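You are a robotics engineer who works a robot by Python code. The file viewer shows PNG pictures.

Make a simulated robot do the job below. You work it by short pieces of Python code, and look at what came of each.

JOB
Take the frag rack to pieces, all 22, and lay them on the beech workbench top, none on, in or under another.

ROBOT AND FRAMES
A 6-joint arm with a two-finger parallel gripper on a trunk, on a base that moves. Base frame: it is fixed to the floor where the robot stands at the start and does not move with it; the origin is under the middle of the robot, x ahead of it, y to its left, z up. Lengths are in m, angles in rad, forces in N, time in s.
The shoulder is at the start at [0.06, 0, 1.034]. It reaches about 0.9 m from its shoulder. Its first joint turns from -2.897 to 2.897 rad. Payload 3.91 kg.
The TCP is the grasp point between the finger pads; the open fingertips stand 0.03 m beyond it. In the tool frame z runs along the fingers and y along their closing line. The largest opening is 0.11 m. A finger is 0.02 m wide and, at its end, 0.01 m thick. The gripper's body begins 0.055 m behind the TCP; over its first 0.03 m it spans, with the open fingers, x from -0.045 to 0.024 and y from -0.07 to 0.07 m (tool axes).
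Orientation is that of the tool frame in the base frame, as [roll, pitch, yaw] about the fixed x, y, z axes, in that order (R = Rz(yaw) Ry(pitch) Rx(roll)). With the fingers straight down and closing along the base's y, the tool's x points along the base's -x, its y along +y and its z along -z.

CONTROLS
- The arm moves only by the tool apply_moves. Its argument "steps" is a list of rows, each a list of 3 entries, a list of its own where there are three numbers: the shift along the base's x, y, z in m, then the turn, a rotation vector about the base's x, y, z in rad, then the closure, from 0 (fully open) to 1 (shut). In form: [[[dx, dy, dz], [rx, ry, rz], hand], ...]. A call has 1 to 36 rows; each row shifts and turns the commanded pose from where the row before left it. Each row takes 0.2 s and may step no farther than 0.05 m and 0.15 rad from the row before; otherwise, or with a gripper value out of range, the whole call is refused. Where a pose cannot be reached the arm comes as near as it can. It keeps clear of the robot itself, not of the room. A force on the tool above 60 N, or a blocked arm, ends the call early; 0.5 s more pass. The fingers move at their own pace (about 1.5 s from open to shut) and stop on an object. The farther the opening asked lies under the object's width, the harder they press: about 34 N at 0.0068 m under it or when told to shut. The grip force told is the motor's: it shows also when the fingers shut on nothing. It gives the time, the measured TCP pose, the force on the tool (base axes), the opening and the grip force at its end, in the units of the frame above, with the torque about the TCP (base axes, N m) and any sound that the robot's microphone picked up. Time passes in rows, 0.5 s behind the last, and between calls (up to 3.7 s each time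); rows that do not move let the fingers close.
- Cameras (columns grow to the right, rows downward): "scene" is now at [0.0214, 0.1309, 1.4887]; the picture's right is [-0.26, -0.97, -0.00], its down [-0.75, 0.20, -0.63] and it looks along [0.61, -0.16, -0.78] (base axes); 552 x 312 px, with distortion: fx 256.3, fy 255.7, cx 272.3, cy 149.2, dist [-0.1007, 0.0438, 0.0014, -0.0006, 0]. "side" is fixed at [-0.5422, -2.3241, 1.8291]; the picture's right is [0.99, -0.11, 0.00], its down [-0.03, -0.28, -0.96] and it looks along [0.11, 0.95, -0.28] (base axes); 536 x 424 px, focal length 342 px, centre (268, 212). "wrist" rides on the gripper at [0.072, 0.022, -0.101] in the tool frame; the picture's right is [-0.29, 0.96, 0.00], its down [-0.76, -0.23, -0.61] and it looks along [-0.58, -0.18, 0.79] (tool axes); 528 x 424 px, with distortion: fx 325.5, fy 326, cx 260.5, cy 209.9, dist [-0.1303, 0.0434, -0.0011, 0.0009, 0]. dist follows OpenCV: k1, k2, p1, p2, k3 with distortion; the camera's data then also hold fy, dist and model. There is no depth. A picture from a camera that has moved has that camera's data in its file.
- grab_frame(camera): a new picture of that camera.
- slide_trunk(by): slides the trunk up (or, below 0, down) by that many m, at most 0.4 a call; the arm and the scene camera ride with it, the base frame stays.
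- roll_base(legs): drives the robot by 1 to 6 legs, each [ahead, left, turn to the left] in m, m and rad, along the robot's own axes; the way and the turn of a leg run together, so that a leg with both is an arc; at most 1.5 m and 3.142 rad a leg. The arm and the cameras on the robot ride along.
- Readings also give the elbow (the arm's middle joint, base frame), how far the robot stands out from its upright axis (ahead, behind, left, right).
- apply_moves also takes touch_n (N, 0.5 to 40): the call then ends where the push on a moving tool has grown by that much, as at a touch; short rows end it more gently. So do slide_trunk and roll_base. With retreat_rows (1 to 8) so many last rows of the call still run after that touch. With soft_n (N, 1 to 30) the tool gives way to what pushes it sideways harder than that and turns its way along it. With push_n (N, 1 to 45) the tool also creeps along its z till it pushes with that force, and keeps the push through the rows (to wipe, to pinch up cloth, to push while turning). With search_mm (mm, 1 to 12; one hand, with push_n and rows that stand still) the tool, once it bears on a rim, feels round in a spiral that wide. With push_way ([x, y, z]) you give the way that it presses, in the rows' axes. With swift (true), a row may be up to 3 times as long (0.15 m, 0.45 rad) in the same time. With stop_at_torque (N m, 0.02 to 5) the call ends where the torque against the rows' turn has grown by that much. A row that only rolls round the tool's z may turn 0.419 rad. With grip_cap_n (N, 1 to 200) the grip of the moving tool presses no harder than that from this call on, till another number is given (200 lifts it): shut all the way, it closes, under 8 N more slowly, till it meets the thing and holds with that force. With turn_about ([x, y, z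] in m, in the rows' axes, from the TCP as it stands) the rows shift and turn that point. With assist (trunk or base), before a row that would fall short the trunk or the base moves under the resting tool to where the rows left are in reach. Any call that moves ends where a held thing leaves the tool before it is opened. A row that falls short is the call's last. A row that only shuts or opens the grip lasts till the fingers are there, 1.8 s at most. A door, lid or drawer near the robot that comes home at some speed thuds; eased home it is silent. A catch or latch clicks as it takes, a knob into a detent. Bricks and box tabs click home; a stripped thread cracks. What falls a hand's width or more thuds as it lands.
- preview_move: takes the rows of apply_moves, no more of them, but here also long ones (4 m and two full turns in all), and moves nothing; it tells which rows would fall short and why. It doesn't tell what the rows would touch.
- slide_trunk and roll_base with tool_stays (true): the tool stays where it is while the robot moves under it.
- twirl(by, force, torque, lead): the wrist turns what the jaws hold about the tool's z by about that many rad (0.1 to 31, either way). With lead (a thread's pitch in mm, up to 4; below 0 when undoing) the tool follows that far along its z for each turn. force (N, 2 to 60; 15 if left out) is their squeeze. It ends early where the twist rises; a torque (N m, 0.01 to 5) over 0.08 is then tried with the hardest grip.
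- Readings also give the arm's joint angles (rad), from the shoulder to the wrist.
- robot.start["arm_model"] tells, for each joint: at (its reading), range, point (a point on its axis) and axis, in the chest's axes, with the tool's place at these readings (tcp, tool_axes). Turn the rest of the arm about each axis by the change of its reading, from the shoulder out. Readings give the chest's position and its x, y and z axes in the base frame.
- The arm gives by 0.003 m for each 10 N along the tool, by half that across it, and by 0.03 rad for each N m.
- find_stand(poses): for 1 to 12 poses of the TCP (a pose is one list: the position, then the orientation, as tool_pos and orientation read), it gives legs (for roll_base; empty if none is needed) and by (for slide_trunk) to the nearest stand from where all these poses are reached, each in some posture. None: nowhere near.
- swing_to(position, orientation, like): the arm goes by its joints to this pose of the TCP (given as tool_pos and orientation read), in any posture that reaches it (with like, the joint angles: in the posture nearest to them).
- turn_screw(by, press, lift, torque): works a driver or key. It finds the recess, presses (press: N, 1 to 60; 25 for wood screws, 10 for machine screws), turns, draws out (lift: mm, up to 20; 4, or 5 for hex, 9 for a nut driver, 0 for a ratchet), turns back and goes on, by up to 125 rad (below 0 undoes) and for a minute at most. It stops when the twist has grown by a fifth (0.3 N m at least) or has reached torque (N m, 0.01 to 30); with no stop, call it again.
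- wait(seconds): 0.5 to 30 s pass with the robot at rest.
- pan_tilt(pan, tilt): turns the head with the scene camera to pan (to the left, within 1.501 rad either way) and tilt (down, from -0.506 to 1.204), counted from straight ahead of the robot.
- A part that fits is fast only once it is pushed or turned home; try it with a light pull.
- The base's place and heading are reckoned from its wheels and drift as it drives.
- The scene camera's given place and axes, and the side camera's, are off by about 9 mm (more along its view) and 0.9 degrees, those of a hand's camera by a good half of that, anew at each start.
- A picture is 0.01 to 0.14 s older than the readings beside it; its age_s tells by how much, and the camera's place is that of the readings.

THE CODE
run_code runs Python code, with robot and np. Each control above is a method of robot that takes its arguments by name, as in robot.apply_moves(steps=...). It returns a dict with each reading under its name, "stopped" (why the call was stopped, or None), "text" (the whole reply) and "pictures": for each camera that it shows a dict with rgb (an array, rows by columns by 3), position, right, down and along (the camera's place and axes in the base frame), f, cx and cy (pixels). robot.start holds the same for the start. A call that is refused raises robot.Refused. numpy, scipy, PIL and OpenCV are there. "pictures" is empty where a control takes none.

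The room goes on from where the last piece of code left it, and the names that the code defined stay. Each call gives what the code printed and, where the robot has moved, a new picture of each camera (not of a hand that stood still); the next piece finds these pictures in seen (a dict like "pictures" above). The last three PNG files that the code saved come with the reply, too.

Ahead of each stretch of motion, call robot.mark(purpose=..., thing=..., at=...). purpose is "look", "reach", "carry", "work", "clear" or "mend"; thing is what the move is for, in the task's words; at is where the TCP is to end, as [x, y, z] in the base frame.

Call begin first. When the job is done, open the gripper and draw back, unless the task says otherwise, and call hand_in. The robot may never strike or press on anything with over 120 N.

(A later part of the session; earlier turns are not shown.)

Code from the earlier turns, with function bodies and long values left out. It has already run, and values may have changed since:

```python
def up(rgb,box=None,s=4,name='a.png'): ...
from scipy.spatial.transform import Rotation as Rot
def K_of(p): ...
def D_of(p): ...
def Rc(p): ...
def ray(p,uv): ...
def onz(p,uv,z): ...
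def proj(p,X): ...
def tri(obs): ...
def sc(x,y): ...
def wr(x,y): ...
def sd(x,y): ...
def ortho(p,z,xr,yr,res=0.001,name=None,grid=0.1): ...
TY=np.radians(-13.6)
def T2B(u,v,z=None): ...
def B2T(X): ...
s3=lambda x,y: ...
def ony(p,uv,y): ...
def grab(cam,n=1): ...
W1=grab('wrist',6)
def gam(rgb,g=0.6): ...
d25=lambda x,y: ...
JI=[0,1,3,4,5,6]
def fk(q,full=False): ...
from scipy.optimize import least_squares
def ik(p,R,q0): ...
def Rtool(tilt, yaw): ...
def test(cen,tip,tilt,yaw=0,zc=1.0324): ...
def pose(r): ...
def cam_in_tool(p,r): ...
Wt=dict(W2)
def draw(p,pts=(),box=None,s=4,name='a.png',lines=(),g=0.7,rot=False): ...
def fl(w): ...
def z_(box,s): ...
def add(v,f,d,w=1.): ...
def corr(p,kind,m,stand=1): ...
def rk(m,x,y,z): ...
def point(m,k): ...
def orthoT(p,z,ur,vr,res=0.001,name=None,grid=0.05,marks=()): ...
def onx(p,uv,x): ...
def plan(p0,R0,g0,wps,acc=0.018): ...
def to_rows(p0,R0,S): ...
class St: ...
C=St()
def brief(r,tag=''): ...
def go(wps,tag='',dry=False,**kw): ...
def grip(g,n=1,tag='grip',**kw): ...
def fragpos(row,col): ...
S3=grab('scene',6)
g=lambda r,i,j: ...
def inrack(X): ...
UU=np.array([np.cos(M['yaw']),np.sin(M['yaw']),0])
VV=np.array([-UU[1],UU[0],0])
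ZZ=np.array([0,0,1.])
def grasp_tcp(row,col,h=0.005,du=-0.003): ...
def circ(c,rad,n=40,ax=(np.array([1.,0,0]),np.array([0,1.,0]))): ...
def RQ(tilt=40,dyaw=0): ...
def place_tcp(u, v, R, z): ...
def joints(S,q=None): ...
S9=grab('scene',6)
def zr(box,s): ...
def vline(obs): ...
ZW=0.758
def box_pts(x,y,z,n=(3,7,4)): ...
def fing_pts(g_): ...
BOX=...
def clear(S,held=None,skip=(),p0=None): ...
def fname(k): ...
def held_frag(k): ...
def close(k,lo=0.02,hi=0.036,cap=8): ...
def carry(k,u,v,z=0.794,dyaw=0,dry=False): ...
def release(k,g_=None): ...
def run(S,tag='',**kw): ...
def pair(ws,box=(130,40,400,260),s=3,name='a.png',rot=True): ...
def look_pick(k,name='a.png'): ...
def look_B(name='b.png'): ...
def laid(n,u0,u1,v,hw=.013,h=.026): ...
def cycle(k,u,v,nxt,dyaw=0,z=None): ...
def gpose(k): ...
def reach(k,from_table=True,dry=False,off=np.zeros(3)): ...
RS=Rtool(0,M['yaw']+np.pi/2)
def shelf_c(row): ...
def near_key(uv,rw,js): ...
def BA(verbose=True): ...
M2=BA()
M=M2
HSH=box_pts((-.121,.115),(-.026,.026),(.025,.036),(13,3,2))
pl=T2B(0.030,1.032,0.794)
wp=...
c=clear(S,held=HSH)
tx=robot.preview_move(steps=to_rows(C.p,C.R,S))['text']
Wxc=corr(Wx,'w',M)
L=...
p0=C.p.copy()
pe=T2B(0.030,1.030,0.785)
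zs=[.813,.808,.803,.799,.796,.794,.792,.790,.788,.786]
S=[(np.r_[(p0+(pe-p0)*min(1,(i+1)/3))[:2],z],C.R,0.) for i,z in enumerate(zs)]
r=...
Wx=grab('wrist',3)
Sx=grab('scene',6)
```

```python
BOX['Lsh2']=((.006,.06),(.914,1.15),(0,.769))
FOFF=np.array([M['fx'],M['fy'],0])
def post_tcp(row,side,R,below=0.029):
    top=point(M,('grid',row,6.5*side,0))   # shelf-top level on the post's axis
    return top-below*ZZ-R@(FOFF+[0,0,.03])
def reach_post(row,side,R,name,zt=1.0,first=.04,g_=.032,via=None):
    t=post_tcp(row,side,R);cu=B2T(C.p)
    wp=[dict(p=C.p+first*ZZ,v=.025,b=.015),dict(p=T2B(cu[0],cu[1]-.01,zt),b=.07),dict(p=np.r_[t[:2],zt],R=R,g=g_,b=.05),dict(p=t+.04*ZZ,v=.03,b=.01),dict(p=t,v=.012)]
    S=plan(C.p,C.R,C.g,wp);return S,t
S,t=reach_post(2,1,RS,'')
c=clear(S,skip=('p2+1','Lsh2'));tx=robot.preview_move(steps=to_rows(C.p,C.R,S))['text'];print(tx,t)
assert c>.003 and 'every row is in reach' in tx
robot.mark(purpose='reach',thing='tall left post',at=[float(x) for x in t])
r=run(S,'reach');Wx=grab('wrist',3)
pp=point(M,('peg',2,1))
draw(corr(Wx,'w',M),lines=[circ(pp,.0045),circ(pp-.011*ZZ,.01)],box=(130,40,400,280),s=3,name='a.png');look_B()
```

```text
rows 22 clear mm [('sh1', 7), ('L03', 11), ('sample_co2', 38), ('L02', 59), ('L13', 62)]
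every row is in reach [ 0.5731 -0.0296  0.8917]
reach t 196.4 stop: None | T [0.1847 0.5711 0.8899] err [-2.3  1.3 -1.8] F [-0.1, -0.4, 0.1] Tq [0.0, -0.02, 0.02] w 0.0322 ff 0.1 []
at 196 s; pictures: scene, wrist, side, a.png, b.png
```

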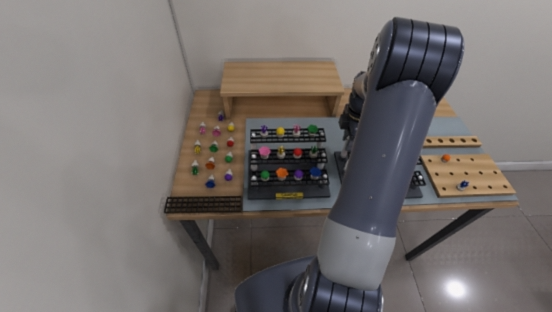

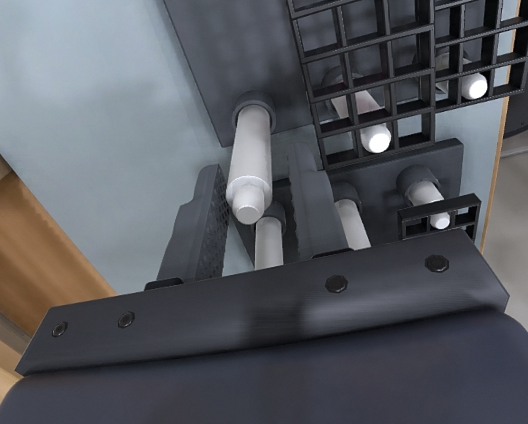

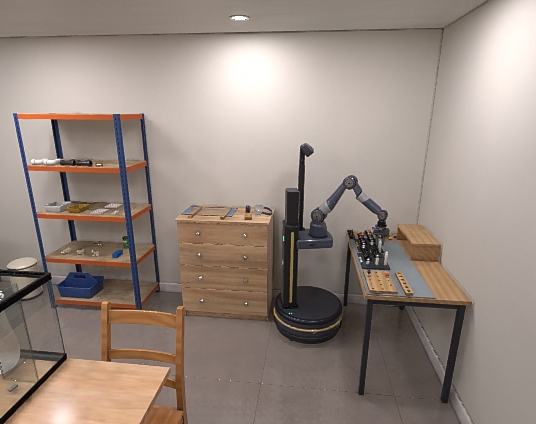

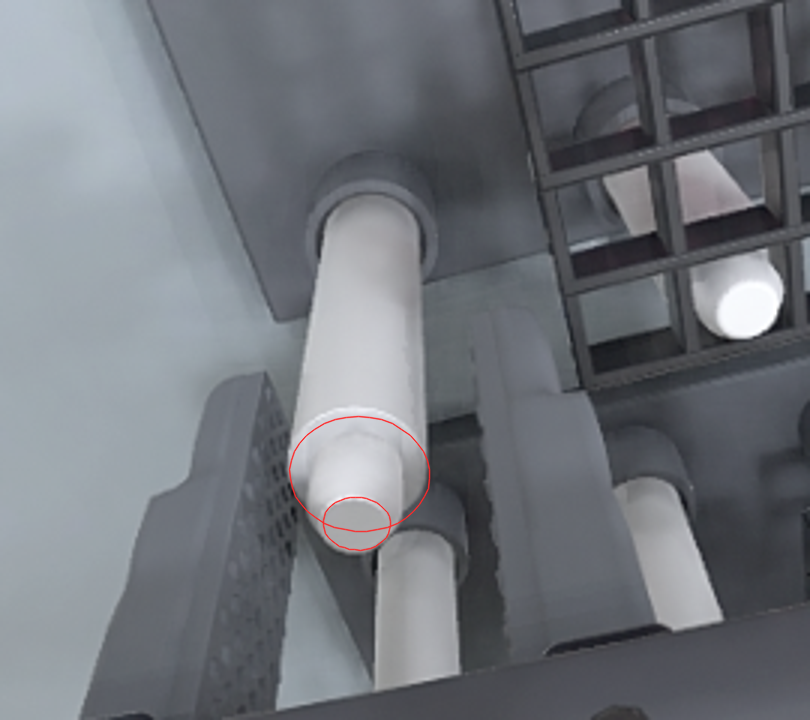

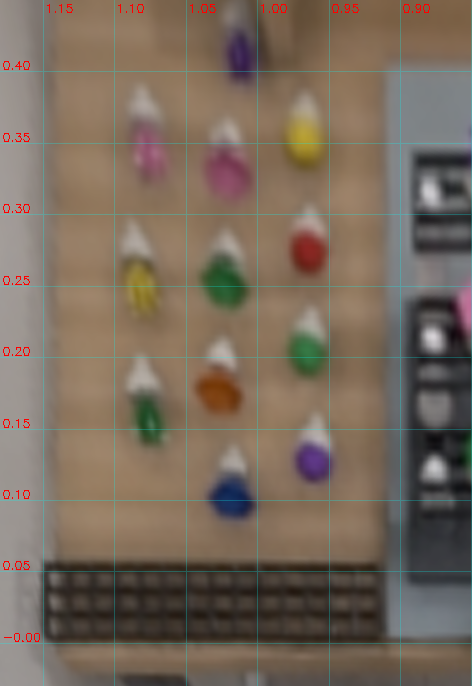

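```python
def in_fingers(p,X):
    q=corr(p,'w',M);qt=corr(Wt,'w',M)
    return Rc(qt).T@(Rc(q)@(np.array(X)-q['position']))+qt['position']-FOFF
o=in_fingers(Wx,point(M,('grid',2,6.5,0)));print(o)
p=C.p+C.R@np.array([o[0],o[1],0])
r=run([(p,C.R,.028),(p,C.R,0.)],'close',grip_cap_n=15)
assert .016<r['grip_width']<.023
Wa=grab('wrist',2)
robot.mark(purpose='work',thing='tall left post',at=[float(x) for x in C.p+.032*ZZ])
r=go([dict(p=C.p+.032*ZZ,v=.005)],'lift',touch_n=8)
Wb=grab('wrist',2);pair([Wa,Wb],box=(130,40,400,280),s=2.5,rot=False)
```

```text
[ 0.0004 -0.0031 -0.0008]
close t 197.5 stop: None | T [0.1884 0.5695 0.891 ] err [-1.5 -0.4 -0.4] F [-0.4, -0.4, 0.2] Tq [-0.01, -0.06, -0.03] w 0.0191 ff 12.9 []
lift t 199.3 stop: None | T [0.1883 0.569  0.9236] err [-1.4 -0.7  0.3] F [-0.6, -0.7, 0.5] Tq [-0.05, 0.02, -0.03] w 0.0189 ff 12.8 []
at 199 s; pictures: scene, wrist, side, a.png
```

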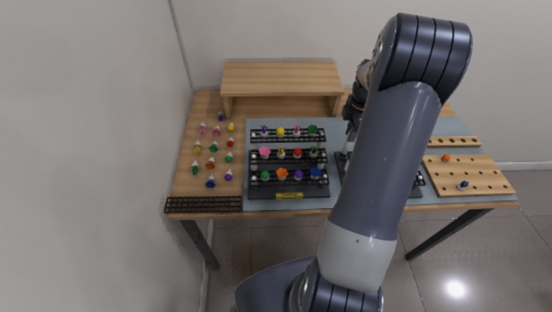

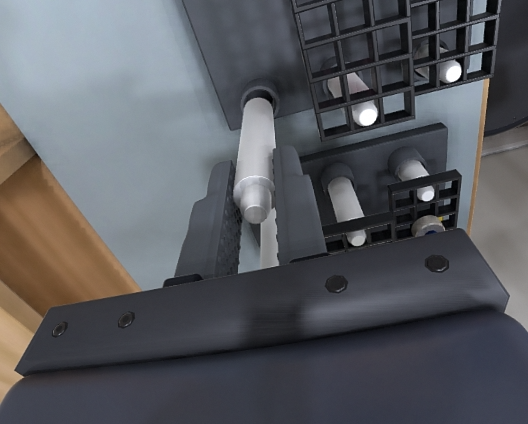

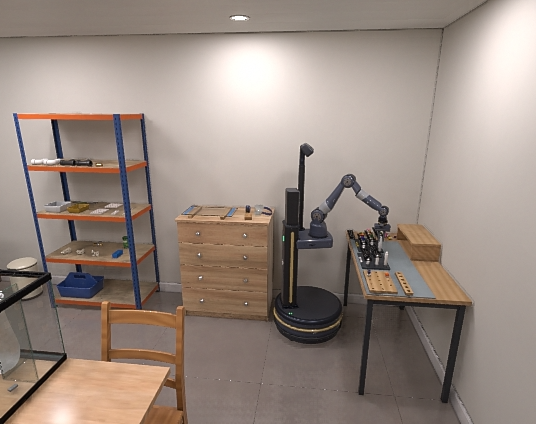

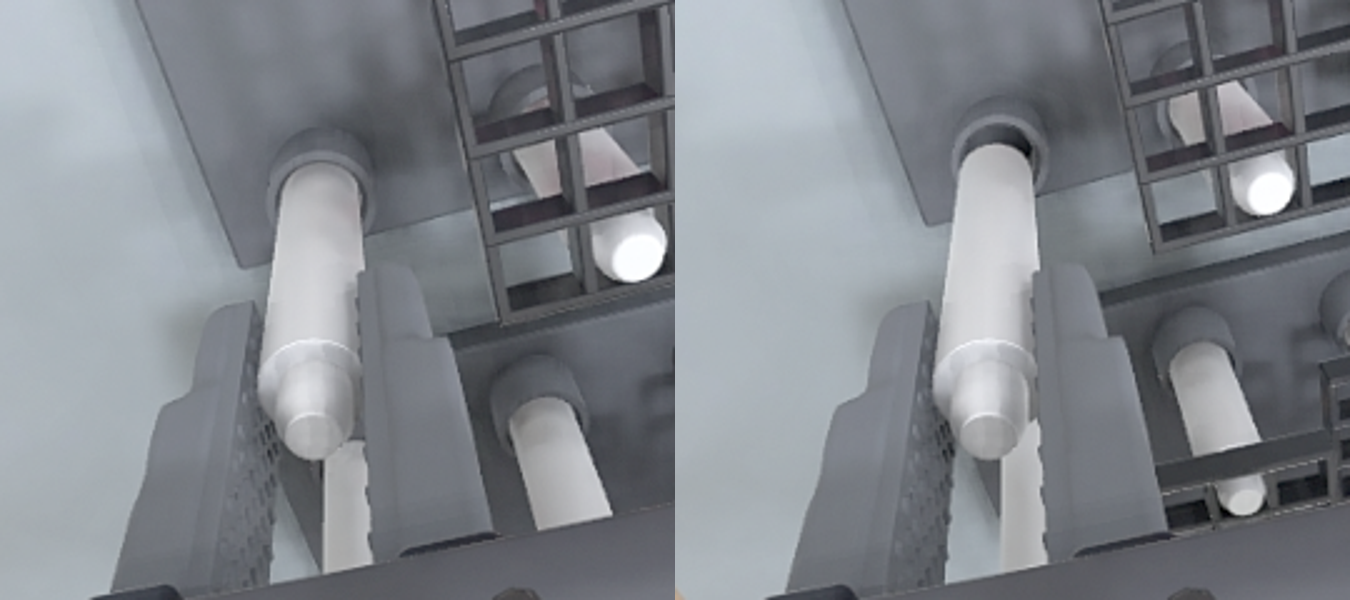

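```python
def held_post(R,L):
    # upright post, from 0.03 above the tips' level to L below the TCP
    c0=R@(FOFF+[0,0,.03]);P_=[np.r_[c0[:2],0]+[.01*np.cos(a_),.01*np.sin(a_),-z] for z in np.linspace(0,L,8) for a_ in np.arange(6)*np.pi/3]
    return np.array(P_)@R
def set_down(name,z0,z1,g_open,step=.002,touch=2.,pause=True):
    zs=list(np.arange(z0,z1-1e-6,-step));S=[(np.r_[C.p[:2],z],C.R,0.) for z in zs]
    r=run(S,'down',touch_n=touch)
    return r
def let_go(name,g_):
    w=C.r['grip_width']
    robot.mark(purpose='clear',thing=name,at=[float(x) for x in C.p+.045*ZZ])
    return run([(C.p,C.R,w+.004),(C.p,C.R,w+.008),(C.p,C.R,g_)],'open')
BOX.pop('p2+1')
def tcp_over(u,v,R,z): return np.r_[T2B(u,v)-(R@(FOFF+[0,0,.03]))[:2],z]
pl=tcp_over(0.096,1.085,RS,0.876)
wp=[dict(p=np.r_[C.p[:2],1.085],b=.04),dict(p=T2B(0.096,1.07,1.07),b=.07),dict(p=pl+.06*ZZ,b=.02),dict(p=pl+.012*ZZ,v=.02)]
S=plan(C.p,C.R,C.g,wp);c=clear(S,held=held_post(RS,.122));tx=robot.preview_move(steps=to_rows(C.p,C.R,S))['text'];print(tx)
assert c>.003 and 'every row is in reach' in tx
robot.mark(purpose='carry',thing='tall left post',at=[float(x) for x in pl])
r=run(S,'carry');Wa=grab('wrist',2)
r=set_down('',.885,.863,None);Wb=grab('wrist',2);pair([Wa,Wb],box=(130,40,400,280),s=2.5,rot=False)
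```

```text
rows 22 clear mm [('wallL', 21), ('sh1', 24), ('Lsh2', 26), ('L13', 29), ('sample_co2', 29)]
every row is in reach
carry t 204.8 stop: None | T [0.0962 1.0869 0.8887] err [-1.   0.5  0.7] F [0.2, 0.4, 0.0] Tq [0.02, 0.0, 0.01] w 0.0189 ff 12.1 []
down t 207.7 stop: stopped in row 12: the force on the tool changed by as much as was asked; the commanded pose now lies on the row's line, as far along as the tool got | T [0.096  1.0849 0.8691] err [-1.5 -1.5  6.1] F [-0.2, -0.3, -0.7] Tq [0.01, -0.02, 0.01] w 0.0189 ff 12.7 []
at 208 s; pictures: scene, wrist, side, a.png
```

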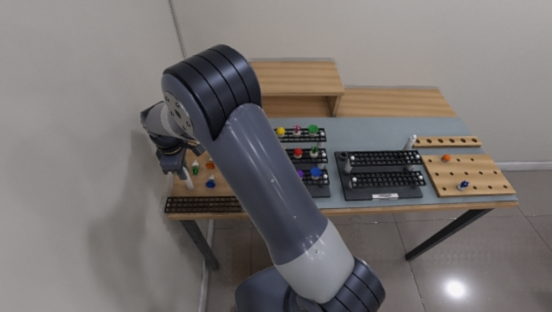

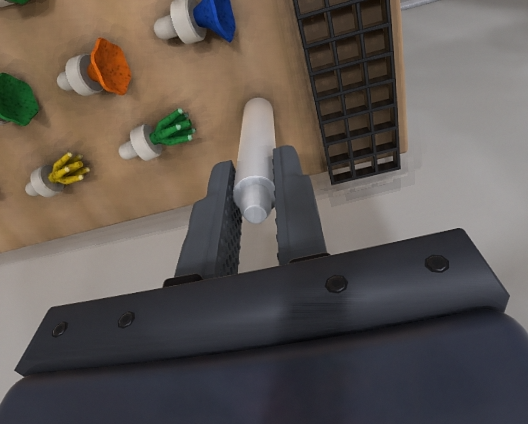

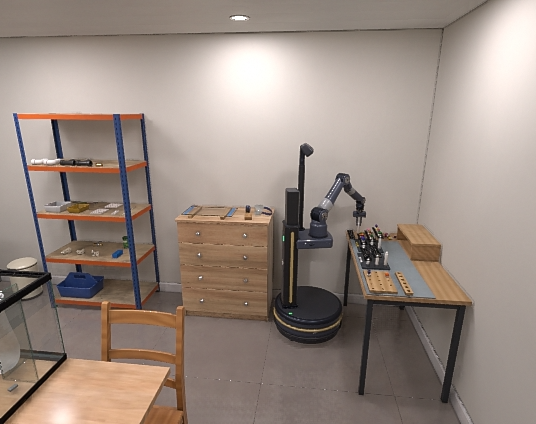

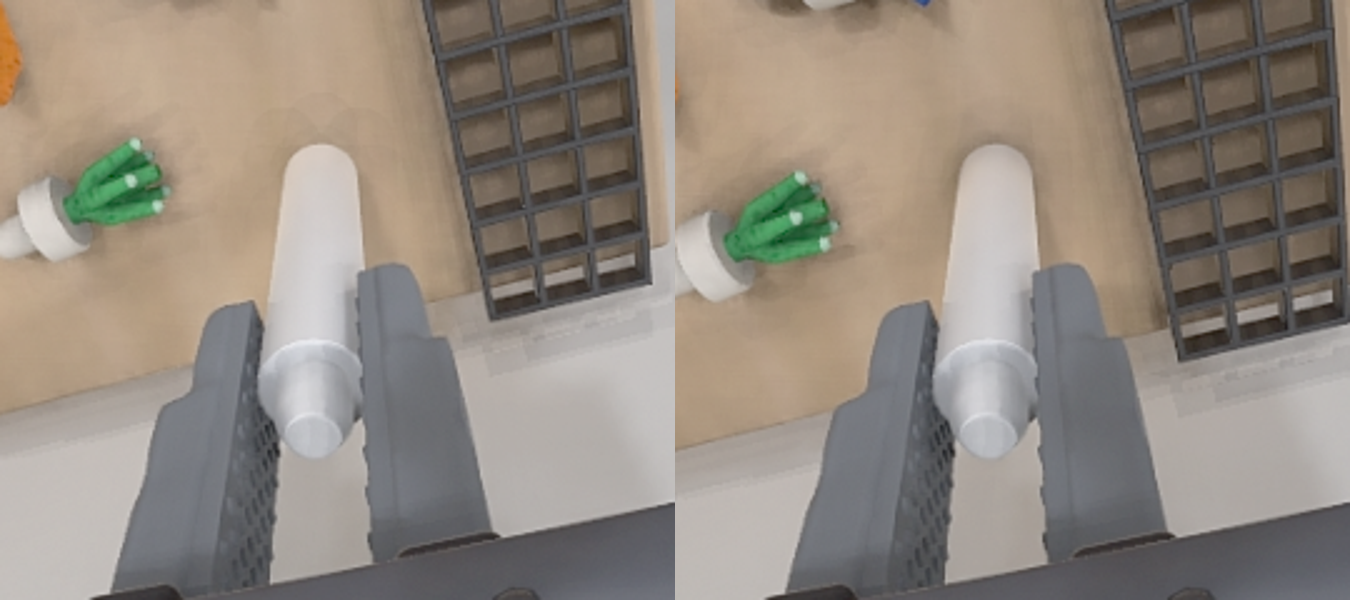

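```python
r=let_go('tall left post',.032);Wa=grab('wrist',1);Wb=grab('wrist',1);pair([Wa,Wb],box=(130,40,400,280),s=2.5,rot=False)
```

```text
open t 208.4 stop: None | T [0.0964 1.0853 0.8694] err [0.5 0.3 0.3] F [0.8, -0.5, -0.2] Tq [0.04, 0.0, 0.01] w 0.0326 ff 0.0 ['mean force: [-0.09, -0.28, -0.08]']
at 208 s; pictures: scene, wrist, side, a.png
```

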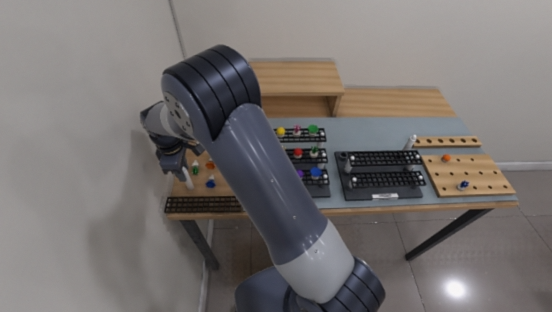

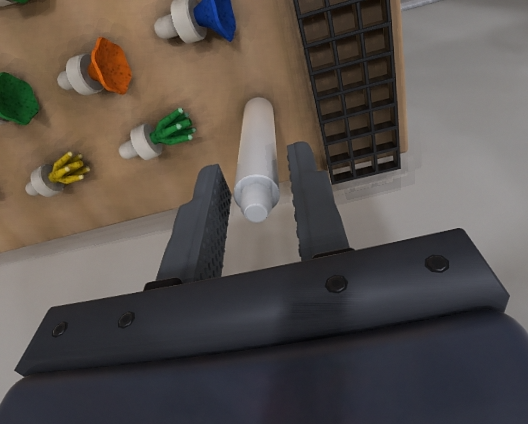

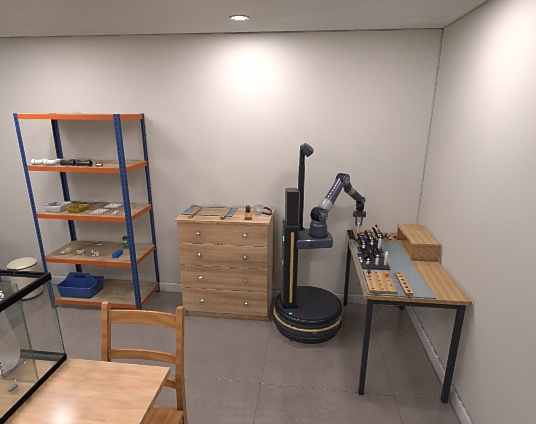

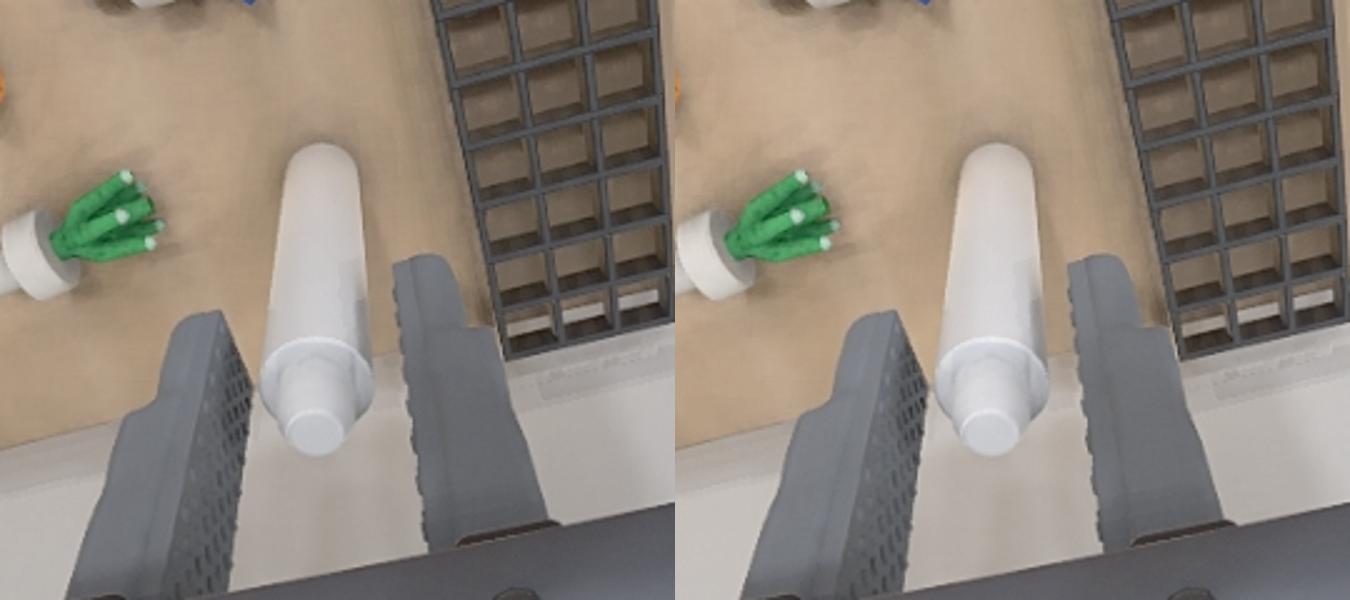

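```python
S,t=reach_post(2,-1,RS,'',first=.055,g_=.0326)
c=clear(S,skip=('p2-1',));tx=robot.preview_move(steps=to_rows(C.p,C.R,S))['text'];print(tx,t)
assert c>.003 and 'every row is in reach' in tx
robot.mark(purpose='reach',thing='tall right post',at=[float(x) for x in t])
r=run(S,'reach');Wx=grab('wrist',3)
BOX['Lp1']=((.085,.107),(1.074,1.096),(0,.872))
pp=point(M,('peg',2,-1));print(in_fingers(Wx,point(M,('grid',2,-6.5,0))))
draw(corr(Wx,'w',M),lines=[circ(pp,.0045),circ(pp-.012*ZZ,.01)],box=(130,40,400,280),s=3,name='a.png');look_B()
```

```text
rows 26 clear mm [('sh1', 7), ('wallL', 23), ('sample_co2', 39), ('L13', 62), ('L03', 66)]
every row is in reach [ 0.5221 -0.2409  0.8917]
reach t 214.6 stop: None | T [0.187  0.3558 0.8903] err [ 0.3  2.8 -1.4] F [-0.2, -0.7, 0.5] Tq [0.01, 0.0, 0.02] w 0.0326 ff 0.0 []
[ 0.0023 -0.0009 -0.001 ]
at 215 s; pictures: scene, wrist, side, a.png, b.png
```

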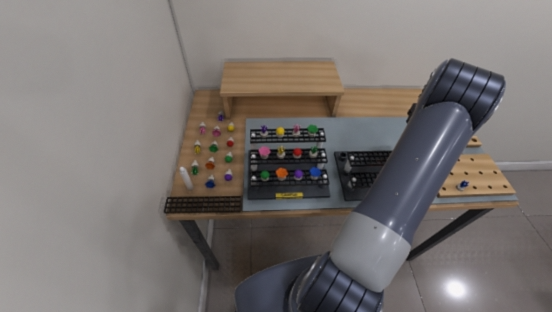

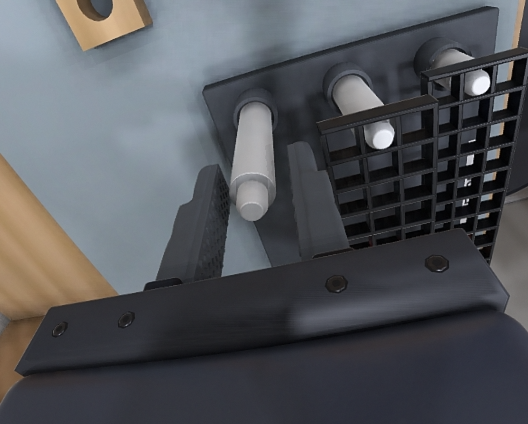

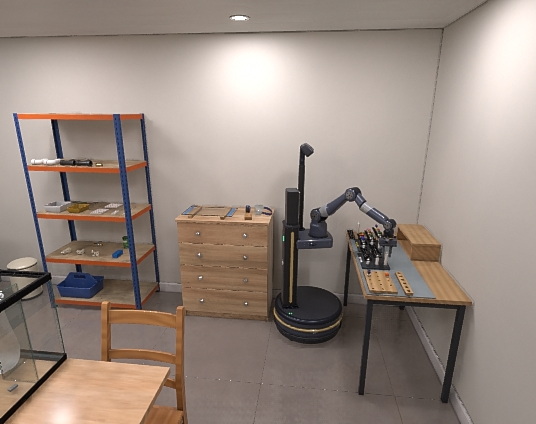

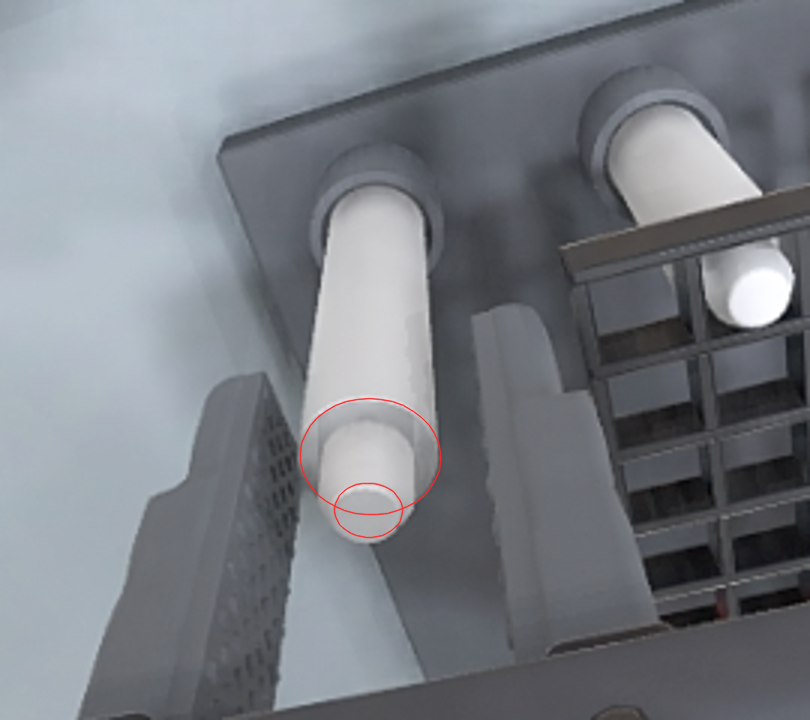

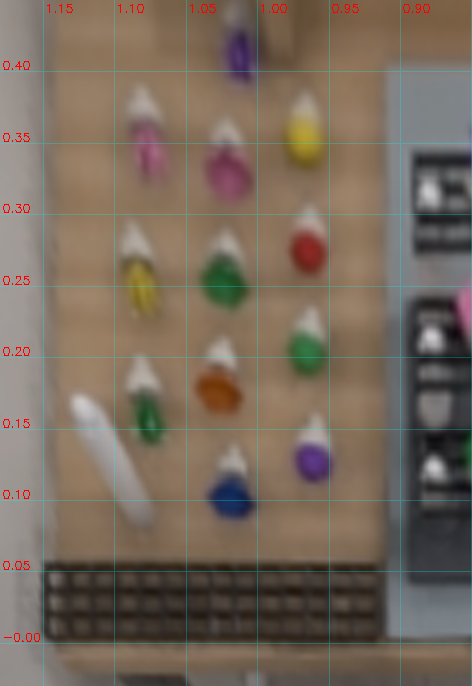

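```python
o=in_fingers(Wx,point(M,('grid',2,-6.5,0)))
p=C.p+C.R@np.array([o[0]*.7,o[1]-.0003,0])
r=run([(p,C.R,.028),(p,C.R,0.)],'close',grip_cap_n=15)
assert .016<r['grip_width']<.023
zg=r['tool_pos'][2]
robot.mark(purpose='work',thing='tall right post',at=[float(x) for x in C.p+.026*ZZ])
r=go([dict(p=C.p+.026*ZZ,v=.005)],'lift',touch_n=8)
assert not r['stopped'] and r['grip_width']>.016
BOX.pop('p2-1')
pl=tcp_over(0.087,0.944,RS,0.869)
wp=[dict(p=np.r_[C.p[:2],1.075]+.01*VV,b=.05),dict(p=T2B(0.085,0.94,1.06),b=.06),dict(p=pl+.06*ZZ,b=.02),dict(p=pl+.008*ZZ,v=.02)]
S=plan(C.p,C.R,C.g,wp);c=clear(S,held=held_post(RS,.113));tx=robot.preview_move(steps=to_rows(C.p,C.R,S))['text'];print(tx)
assert c>.003 and 'every row is in reach' in tx
robot.mark(purpose='carry',thing='tall right post',at=[float(x) for x in pl])
r=run(S,'carry');Wa=grab('wrist',2)
r=set_down('',.874,.860,None);Wb=grab('wrist',2)
if r['stopped']:
    r=let_go('tall right post',.032);Wc=grab('wrist',1);pair([Wa,Wb,Wc],box=(130,20,400,260),s=2,rot=False)
```

```text
close t 216.4 stop: None | T [0.1894 0.3533 0.8906] err [ 1.3  0.9 -0.9] F [-0.4, 2.8, -0.1] Tq [0.16, 0.11, 0.01] w 0.019 ff 13.4 []
lift t 217.9 stop: None | T [0.1911 0.3537 0.9174] err [ 3.   1.  -0.1] F [-0.8, -0.5, 0.1] Tq [-0.03, 0.03, -0.01] w 0.019 ff 12.9 []
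rows 23 clear mm [('Lsh2', 17), ('L02', 18), ('sh1', 24), ('mat', 25), ('sample_base', 40)]
every row is in reach
carry t 223.7 stop: None | T [0.0888 0.9454 0.8738] err [ 0.4 -0.4 -3.2] F [0.1, 0.4, 0.7] Tq [0.01, 0.02, 0.03] w 0.0187 ff 13.8 []
down t 225.4 stop: stopped in row 6: the force on the tool changed by as much as was asked; the commanded pose now lies on the row's line, as far along as the tool got | T [0.0885 0.9443 0.8673] err [-0.2 -1.3  7.3] F [0.2, -0.3, 0.3] Tq [0.0, -0.02, 0.0] w 0.0187 ff 13.7 []
open t 226.2 stop: None | T [0.0888 0.9445 0.8668] err [ 0.3  0.1 -0.5] F [0.1, -0.7, -0.5] Tq [-0.01, -0.02, -0.01] w 0.0315 ff 0.0 ['mean force: [-0.21, 0.01, -0.22]']
at 226 s; pictures: scene, wrist, side, a.png
```

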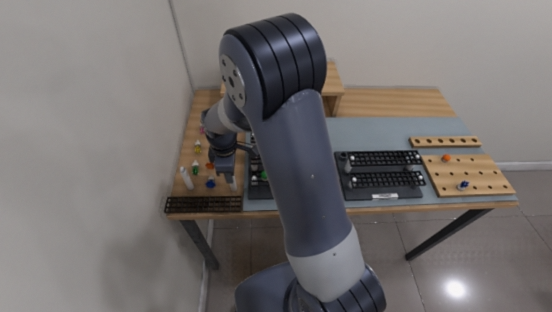

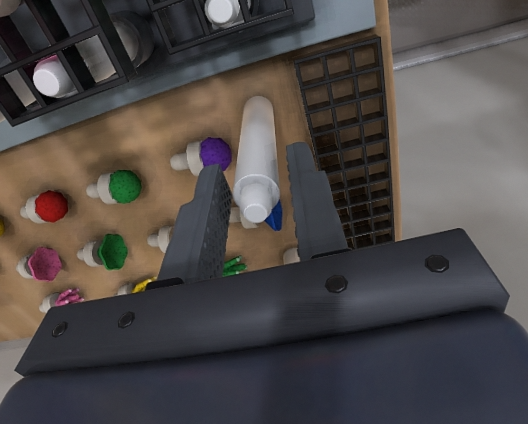

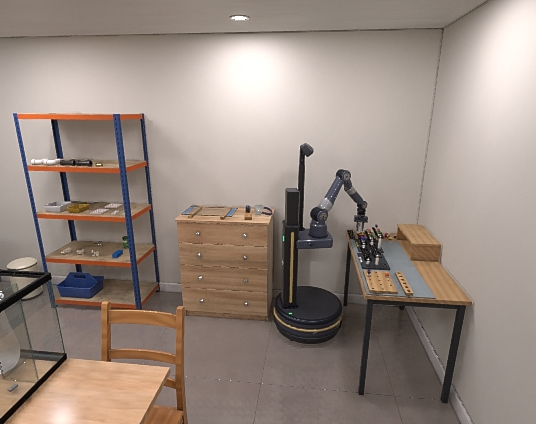

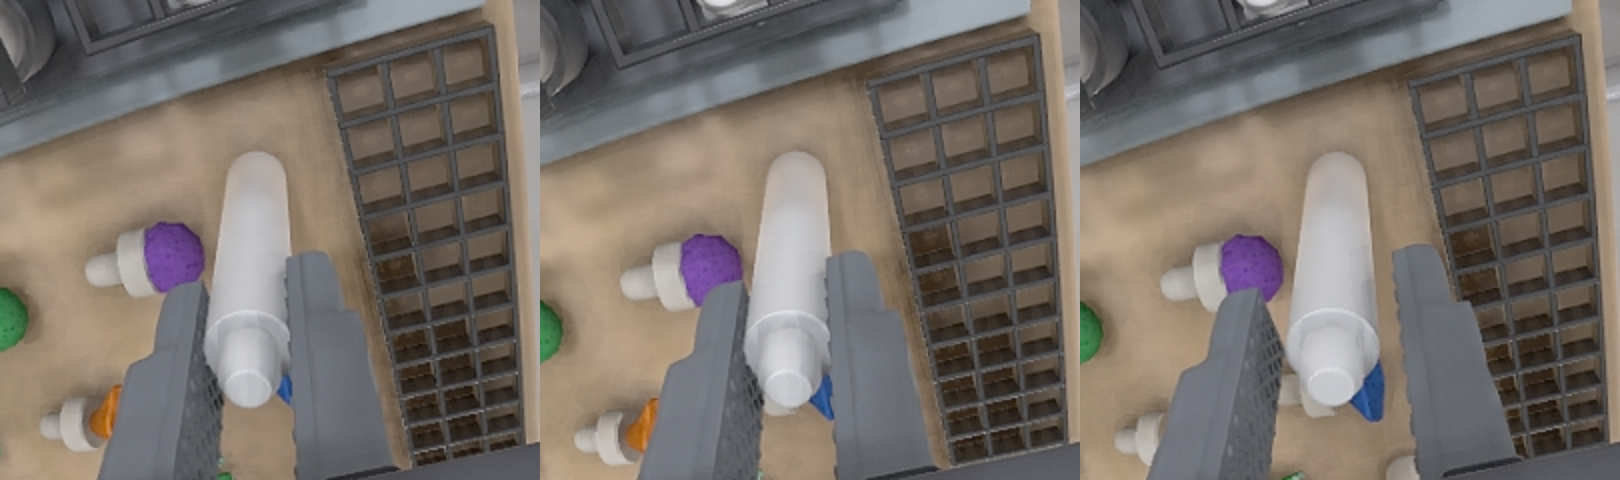

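```python
W1c=corr(W1,'w',M,0);S3c=corr(S3,'s',M)
print('leg foot',B2T(onz(W1c,wr(531,70),0)),B2T(onz(W1c,wr(510,56),0)),B2T(onz(S3c,(409,258),0)))
Sx=grab('scene',6);Sxc=corr(Sx,'s',M)
orthoT(corr(S9,'s',M),ZW,(-0.03,0.66),(-0.06,0.62),0.0008,'a.png')
def RT(tilt,yawdeg): return Rtool(np.radians(tilt),M['yaw']+np.radians(yawdeg))
def jt(cen,tip,R,q0=None):
    Rz=Rot.from_euler('z',-TY).as_matrix();p=Rz@(T2B(*tip)-.03*R[:,2]-T2B(*cen,1.034));a_=-np.arctan2(p[1],p[0]-.06)
    Rl=Rz@R;yw=np.arctan2(-Rl[0,1],Rl[1,1])
    q,e=ik(p,Rl,[a_,.7,0,1.3,0,1.0,-a_-yw]);pts=fk(q,True)[2]
    return q[JI].round(2),round(float(e),4),'wrist r',round(float(np.linalg.norm(pts[4][:2]-[.06,0])),3)
cen=(-0.20,0.30)
for nm,tip,R in [('mid sh',(.129,.475,.855),RT(0,90)),('front sh',(.069,.475,.825),RT(0,90)),('sh2',(.518,.14,.76),RT(0,90)),('sh2 up',(.518,.14,.86),RT(0,90)),
  ('FR post',(.069,.352,.805),RT(25,-80)),('MR post',(.129,.352,.835),RT(25,-60)),('FL post',(.069,.569,.805),RT(25,-15)),('ML post',(.129,.569,.835),RT(25,-15)),
  ('place',(.572,.06,.78),RT(25,-15)),('place up',(.572,.06,.88),RT(25,-15)),('place',(.572,.21,.81),RT(25,-10)),('socket',(.129,.352,.78),RT(0,0)),('socket end',(.512,.29,.77),RT(0,0))]:
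    print(nm,jt(cen,tip,R))
```

```text
leg foot [0.0361 0.0345 0.    ] [0.0169 0.0089 0.    ] [0.0339 0.0203 0.    ]
mid sh (array([-0.58,  0.47,  2.01,  0.  ,  0.67, -1.  ]), 0.0, 'wrist r', 0.321)
front sh (array([-0.7 ,  0.48,  2.17,  0.  ,  0.49, -0.88]), 0.0, 'wrist r', 0.273)
sh2 (array([ 0.24,  1.46,  0.35,  0.  ,  1.33, -1.81]), 0.0, 'wrist r', 0.677)
sh2 up (array([ 0.24,  1.32,  0.34,  0.  ,  1.49, -1.81]), 0.0, 'wrist r', 0.677)
FR post (array([-0.66,  0.61,  2.27, -0.71,  0.61,  2.72]), 0.0, 'wrist r', 0.243)
MR post (array([-0.56,  0.51,  2.22, -0.83,  0.61,  2.35]), 0.0, 'wrist r', 0.259)
FL post (array([-1.2 ,  0.68,  2.04, -0.9 ,  0.56,  2.27]), 0.0, 'wrist r', 0.316)
ML post (array([-1.04,  0.62,  1.96, -0.81,  0.6 ,  1.99]), 0.0, 'wrist r', 0.342)
place (array([ 0.34,  1.36,  0.58,  0.05,  0.77, -0.1 ]), 0.0, 'wrist r', 0.652)
place up (array([ 0.34,  1.21,  0.57,  0.04,  0.93, -0.09]), 0.0, 'wrist r', 0.652)
place (array([ 0.12,  1.2 ,  0.82, -0.04,  0.69,  0.08]), 0.0, 'wrist r', 0.618)
socket (array([-0.19,  0.65,  2.17,  0.  ,  0.33,  0.19]), 0.0, 'wrist r', 0.274)
socket end (array([ 0.02,  1.34,  0.59,  0.  ,  1.22, -0.02]), 0.0, 'wrist r', 0.652)
at 226 s; pictures: a.png
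```

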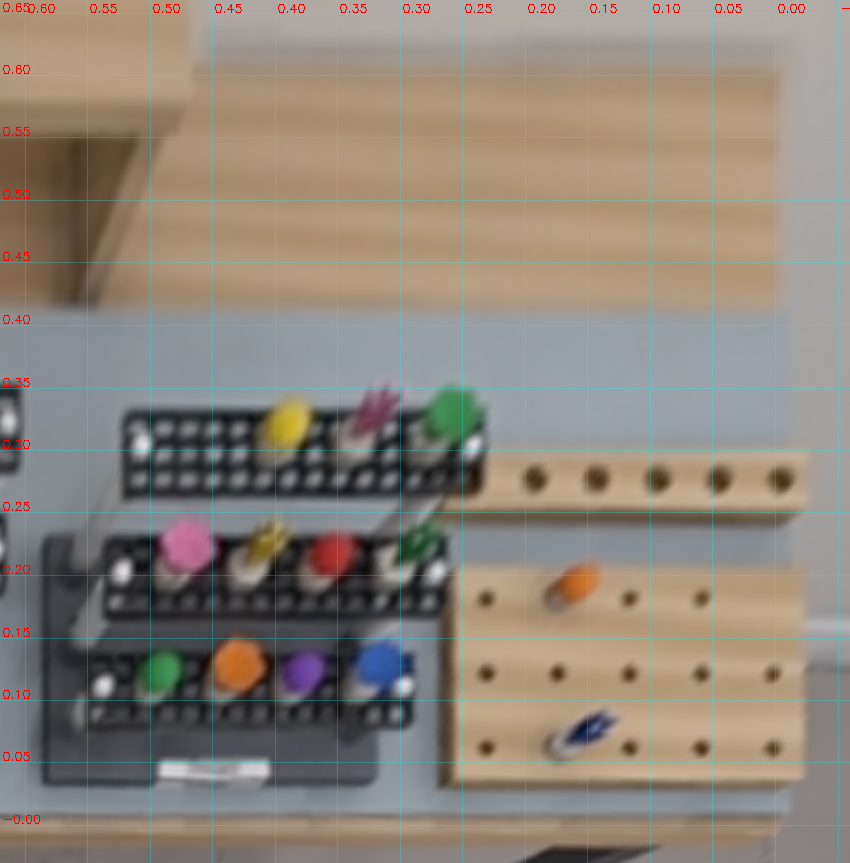

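```python
hd=C.r['robot x, y, heading'][2];ch=np.array([0.1040,0.2290]);print(C.r['chest position'],C.r['robot x, y, heading'])
tgt=T2B(-0.20,0.30);dth=TY-hd
Rz2=lambda a_:np.array([[np.cos(a_),-np.sin(a_)],[np.sin(a_),np.cos(a_)]])
hov=shelf_c(1)[:2]+.012*VV[:2]
pre=ch+Rz2(-dth)@(hov-tgt);print('pre',B2T(pre))
d=Rz2(-hd-dth/2)@(tgt-ch)/np.sinc(dth/2/np.pi);print(d,dth)
Rpre=Rot.from_euler('z',-dth).as_matrix()@RS
wp=[dict(p=C.p+.055*ZZ,v=.025,b=.015),dict(p=np.r_[pre,1.01],R=Rpre,g=.064)]
S=plan(C.p,C.R,C.g,wp);c=clear(S);tx=robot.preview_move(steps=to_rows(C.p,C.R,S))['text'];print(tx)
assert c>.003 and 'every row is in reach' in tx
r=run(S,'up')
BOX['Lp2']=((.077,.099),(.933,.955),(0,.872))
robot.mark(purpose='reach',thing='middle shelf',at=[float(x) for x in shelf_c(1)+.012*VV+.0245*ZZ])
r=robot.roll_base(legs=[[float(d[0]),float(d[1]),float(dth)]]);print(r['text']);C.r=r
print(B2T(r['tool_pos']),B2T(r['chest position']))
```

```text
[0.1036, 0.2309, 1.0347] [0.107, 0.2261, -0.003]
pre [-0.0525  0.9545]
[ 0.0807 -0.4248] -0.2343647782712288
rows 8 clear mm [('sample_sh1', 52), ('sample_sh0', 53), ('sample_sh2', 56), ('L02', 59), ('L03', 69)]
every row is in reach
up t 228.5 stop: None | T [-0.0528  0.956   1.009 ] err [ 0.1  1.5 -1. ] F [-0.1, -0.7, 0.2] Tq [-0.03, 0.0, 0.01] w 0.0638 ff 0.0 []
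t: 231.2
tool_pos: [0.4946, -0.0999, 1.0078]
orientation: [3.141, -0.002, -1.796]
ft_force: [0.5, -0.2, -0.1]
ft_torque: [-0.01, 0.0, -0.02]
grip_width: 0.0638
finger_force: 0.1
joint angles: [-0.567, 0.176, 0.0, 1.88, 0.0, 1.086, -1.005]
elbow: [0.2283, -0.196, 1.3977]
trunk travel left (down, up): [-0.474, 0.116]
robot x, y, heading: [0.138, -0.1943, -0.228]
stands out: [0.384, 0.296, 0.296, 0.296]
chest position: [0.1373, -0.1924, 1.0343]
chest axes: [[0.9745, -0.2245, -0.0001], [0.2245, 0.9745, -0.001], [0.0003, 0.0009, 1.0]]
head pan, tilt: [-0.26, 0.892]
[0.1275 0.4836 1.0078] [-0.1981  0.3097  1.0343]
at 231 s; pictures: scene, wrist, side
```

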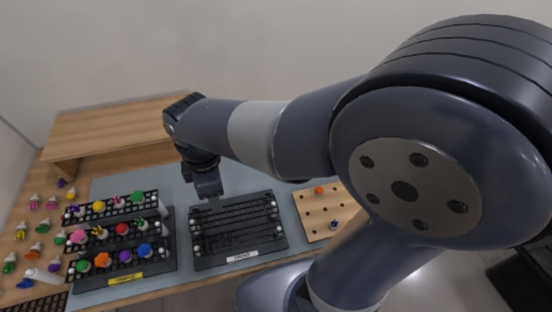

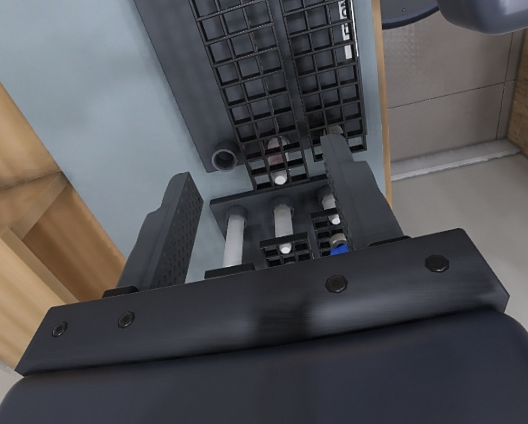

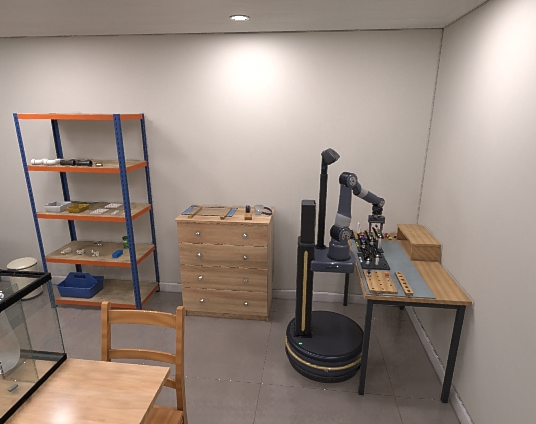

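```python
C.p,C.R=pose(r);C.R=Rtool(0,-1.796+np.pi+0*np.pi) if 0 else Rot.from_euler('z',-0.2265-hd).as_matrix()@Rpre
print(Rot.from_matrix(pose(r)[1]@C.R.T).as_rotvec())
W30=grab('wrist',6);R30=r;S30=grab('scene',6)
draw(corr(W30,'w',M),pts=[point(M,('grid',rw,i,j)) for rw in(0,1) for i in range(-7,8) for j in(-1.5,1.5)]+[point(M,('peg',1,1)),point(M,('base',1,1))],box=(170,0,390,220),s=6,name='a.png')
draw(corr(S30,'s',M),pts=[point(M,('peg',rw,s_)) for rw in(0,1) for s_ in(-1,1)]+[point(M,('base',a_,b_)) for a_ in(-1,1) for b_ in(-1,1)],box=(170,170,330,300),s=6,name='b.png')
```

```text
[-0.0018  0.001   0.0004]
at 231 s; pictures: a.png, b.png
```

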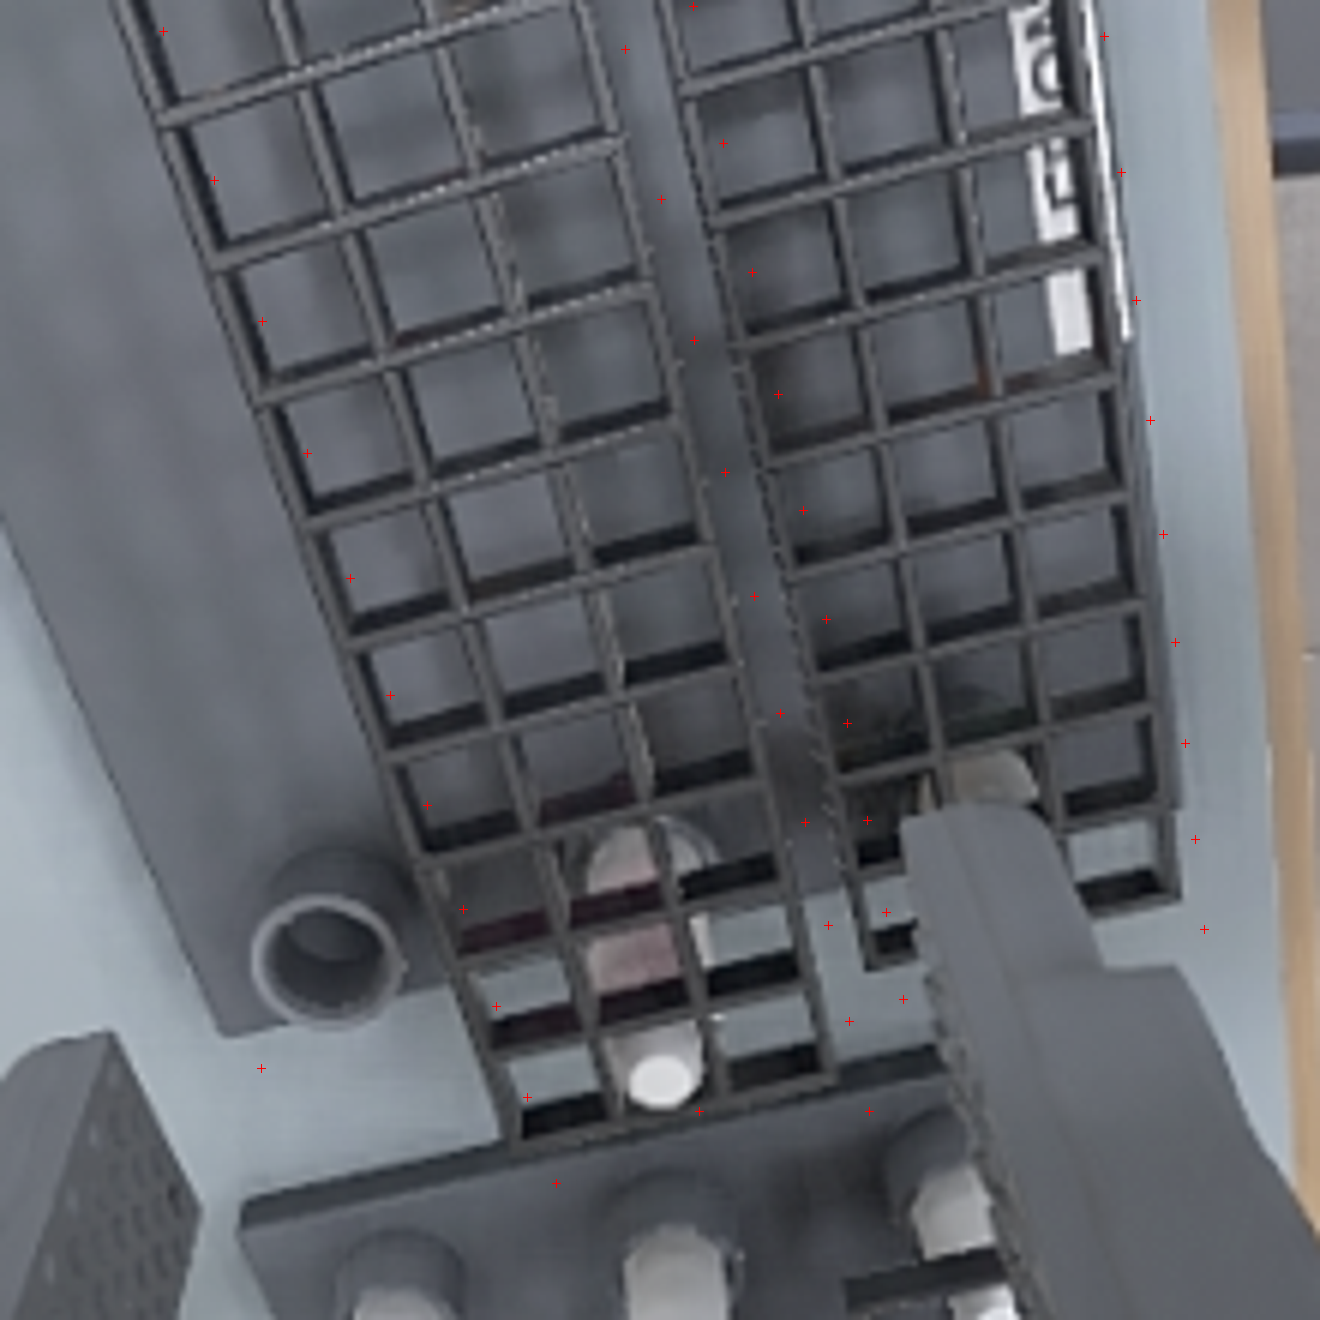

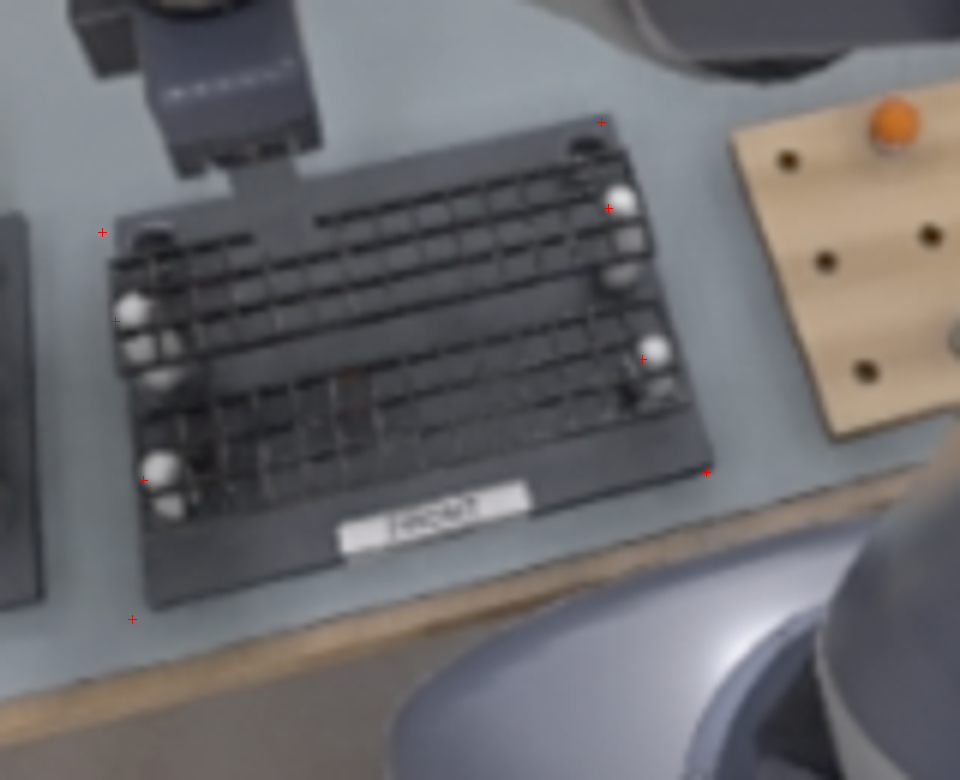

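```python
a30=z_((170,0),6);b30=z_((170,170),6)
g=lambda r_,i,j:('grid',r_,i,j)
ob=[(g(1,7,1.5),(515,1141)),(g(1,7,-1.5),(830,1077)),(g(1,4,1.5),(424,860)),(g(1,2,1.5),(350,646)),(g(1,0,1.5),(263,402)),(g(1,-2,1.5),(168,122)),(g(1,-1,-1.5),(615,140)),(g(1,1,-1.5),(680,420)),(g(1,3,-1.5),(738,668)),(g(1,0,.5),(385,362)),(g(1,0,-.5),(517,322)),
 (g(0,7,-1.5),(1174,895)),(g(0,7,1.5),(871,964)),(g(0,3,1.5),(790,574)),(g(0,0,1.5),(715,222)),(g(0,1,-1.5),(1103,258)),(g(0,3,-1.5),(1128,498)),(('peg',1,1),(663,1081)),(('base',1,1),(222,1038))]
q=corr(W30,'w',M);qs=corr(S30,'s',M)
obs_s=[(('peg',1,1),(133,309)),(('peg',1,-1),(620,199)),(('peg',0,1),(160,468)),(('peg',0,-1),(654,350)),(('base',1,-1),(610,115)),(('base',1,1),(117,219))]
def mk(x):
    m=dict(M);m['x0']+=x[0];m['y0']+=x[1];m['yaw']+=x[2];m['z0']+=x[3];m['zb']+=x[3];return m
def f(x):
    m=mk(x);return np.r_[(proj(q,[point(m,k_) for k_,_ in ob])-np.array([a30(*u) for _,u in ob])).ravel()/.5,x[3]/.001]
s_=least_squares(f,np.zeros(4),x_scale=.001);print(s_.x,(s_.fun[:-1]*.5).round(1))
def f2(x):
    m=mk(np.r_[x,0]);return (proj(qs,[point(m,k_) for k_,_ in obs_s])-np.array([b30(*u) for _,u in obs_s])).ravel()
s2_=least_squares(f2,np.zeros(3),x_scale=.001);print(s2_.x,s2_.fun.round(1))
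```

```text
[ 0.0016 -0.0081 -0.0081 -0.001 ] [ 0.2  1.   0.2 -0.2 -0.6  0.9 -0.7  0.1 -0.3 -0.4 -0.2 -0.3  0.5  0.3  0.5  0.2  0.3 -0.1  0.6 -0.1  0.3  0.2 -0.4  0.3 -0.4  0.3 -0.1  0.6 -0.2  0.2 -0.2
 -0.7  0.3 -0.8 -0.5 -1.2  0.7 -0.1]
[ 0.0329 -0.0562  0.1157] [ 14.2 -13.3   8.5 -20.   17.  -15.2  10.7 -22.5 -58.5  66.9   9.   -8.9]
at 231 s; pictures: none, as the robot has not moved
```

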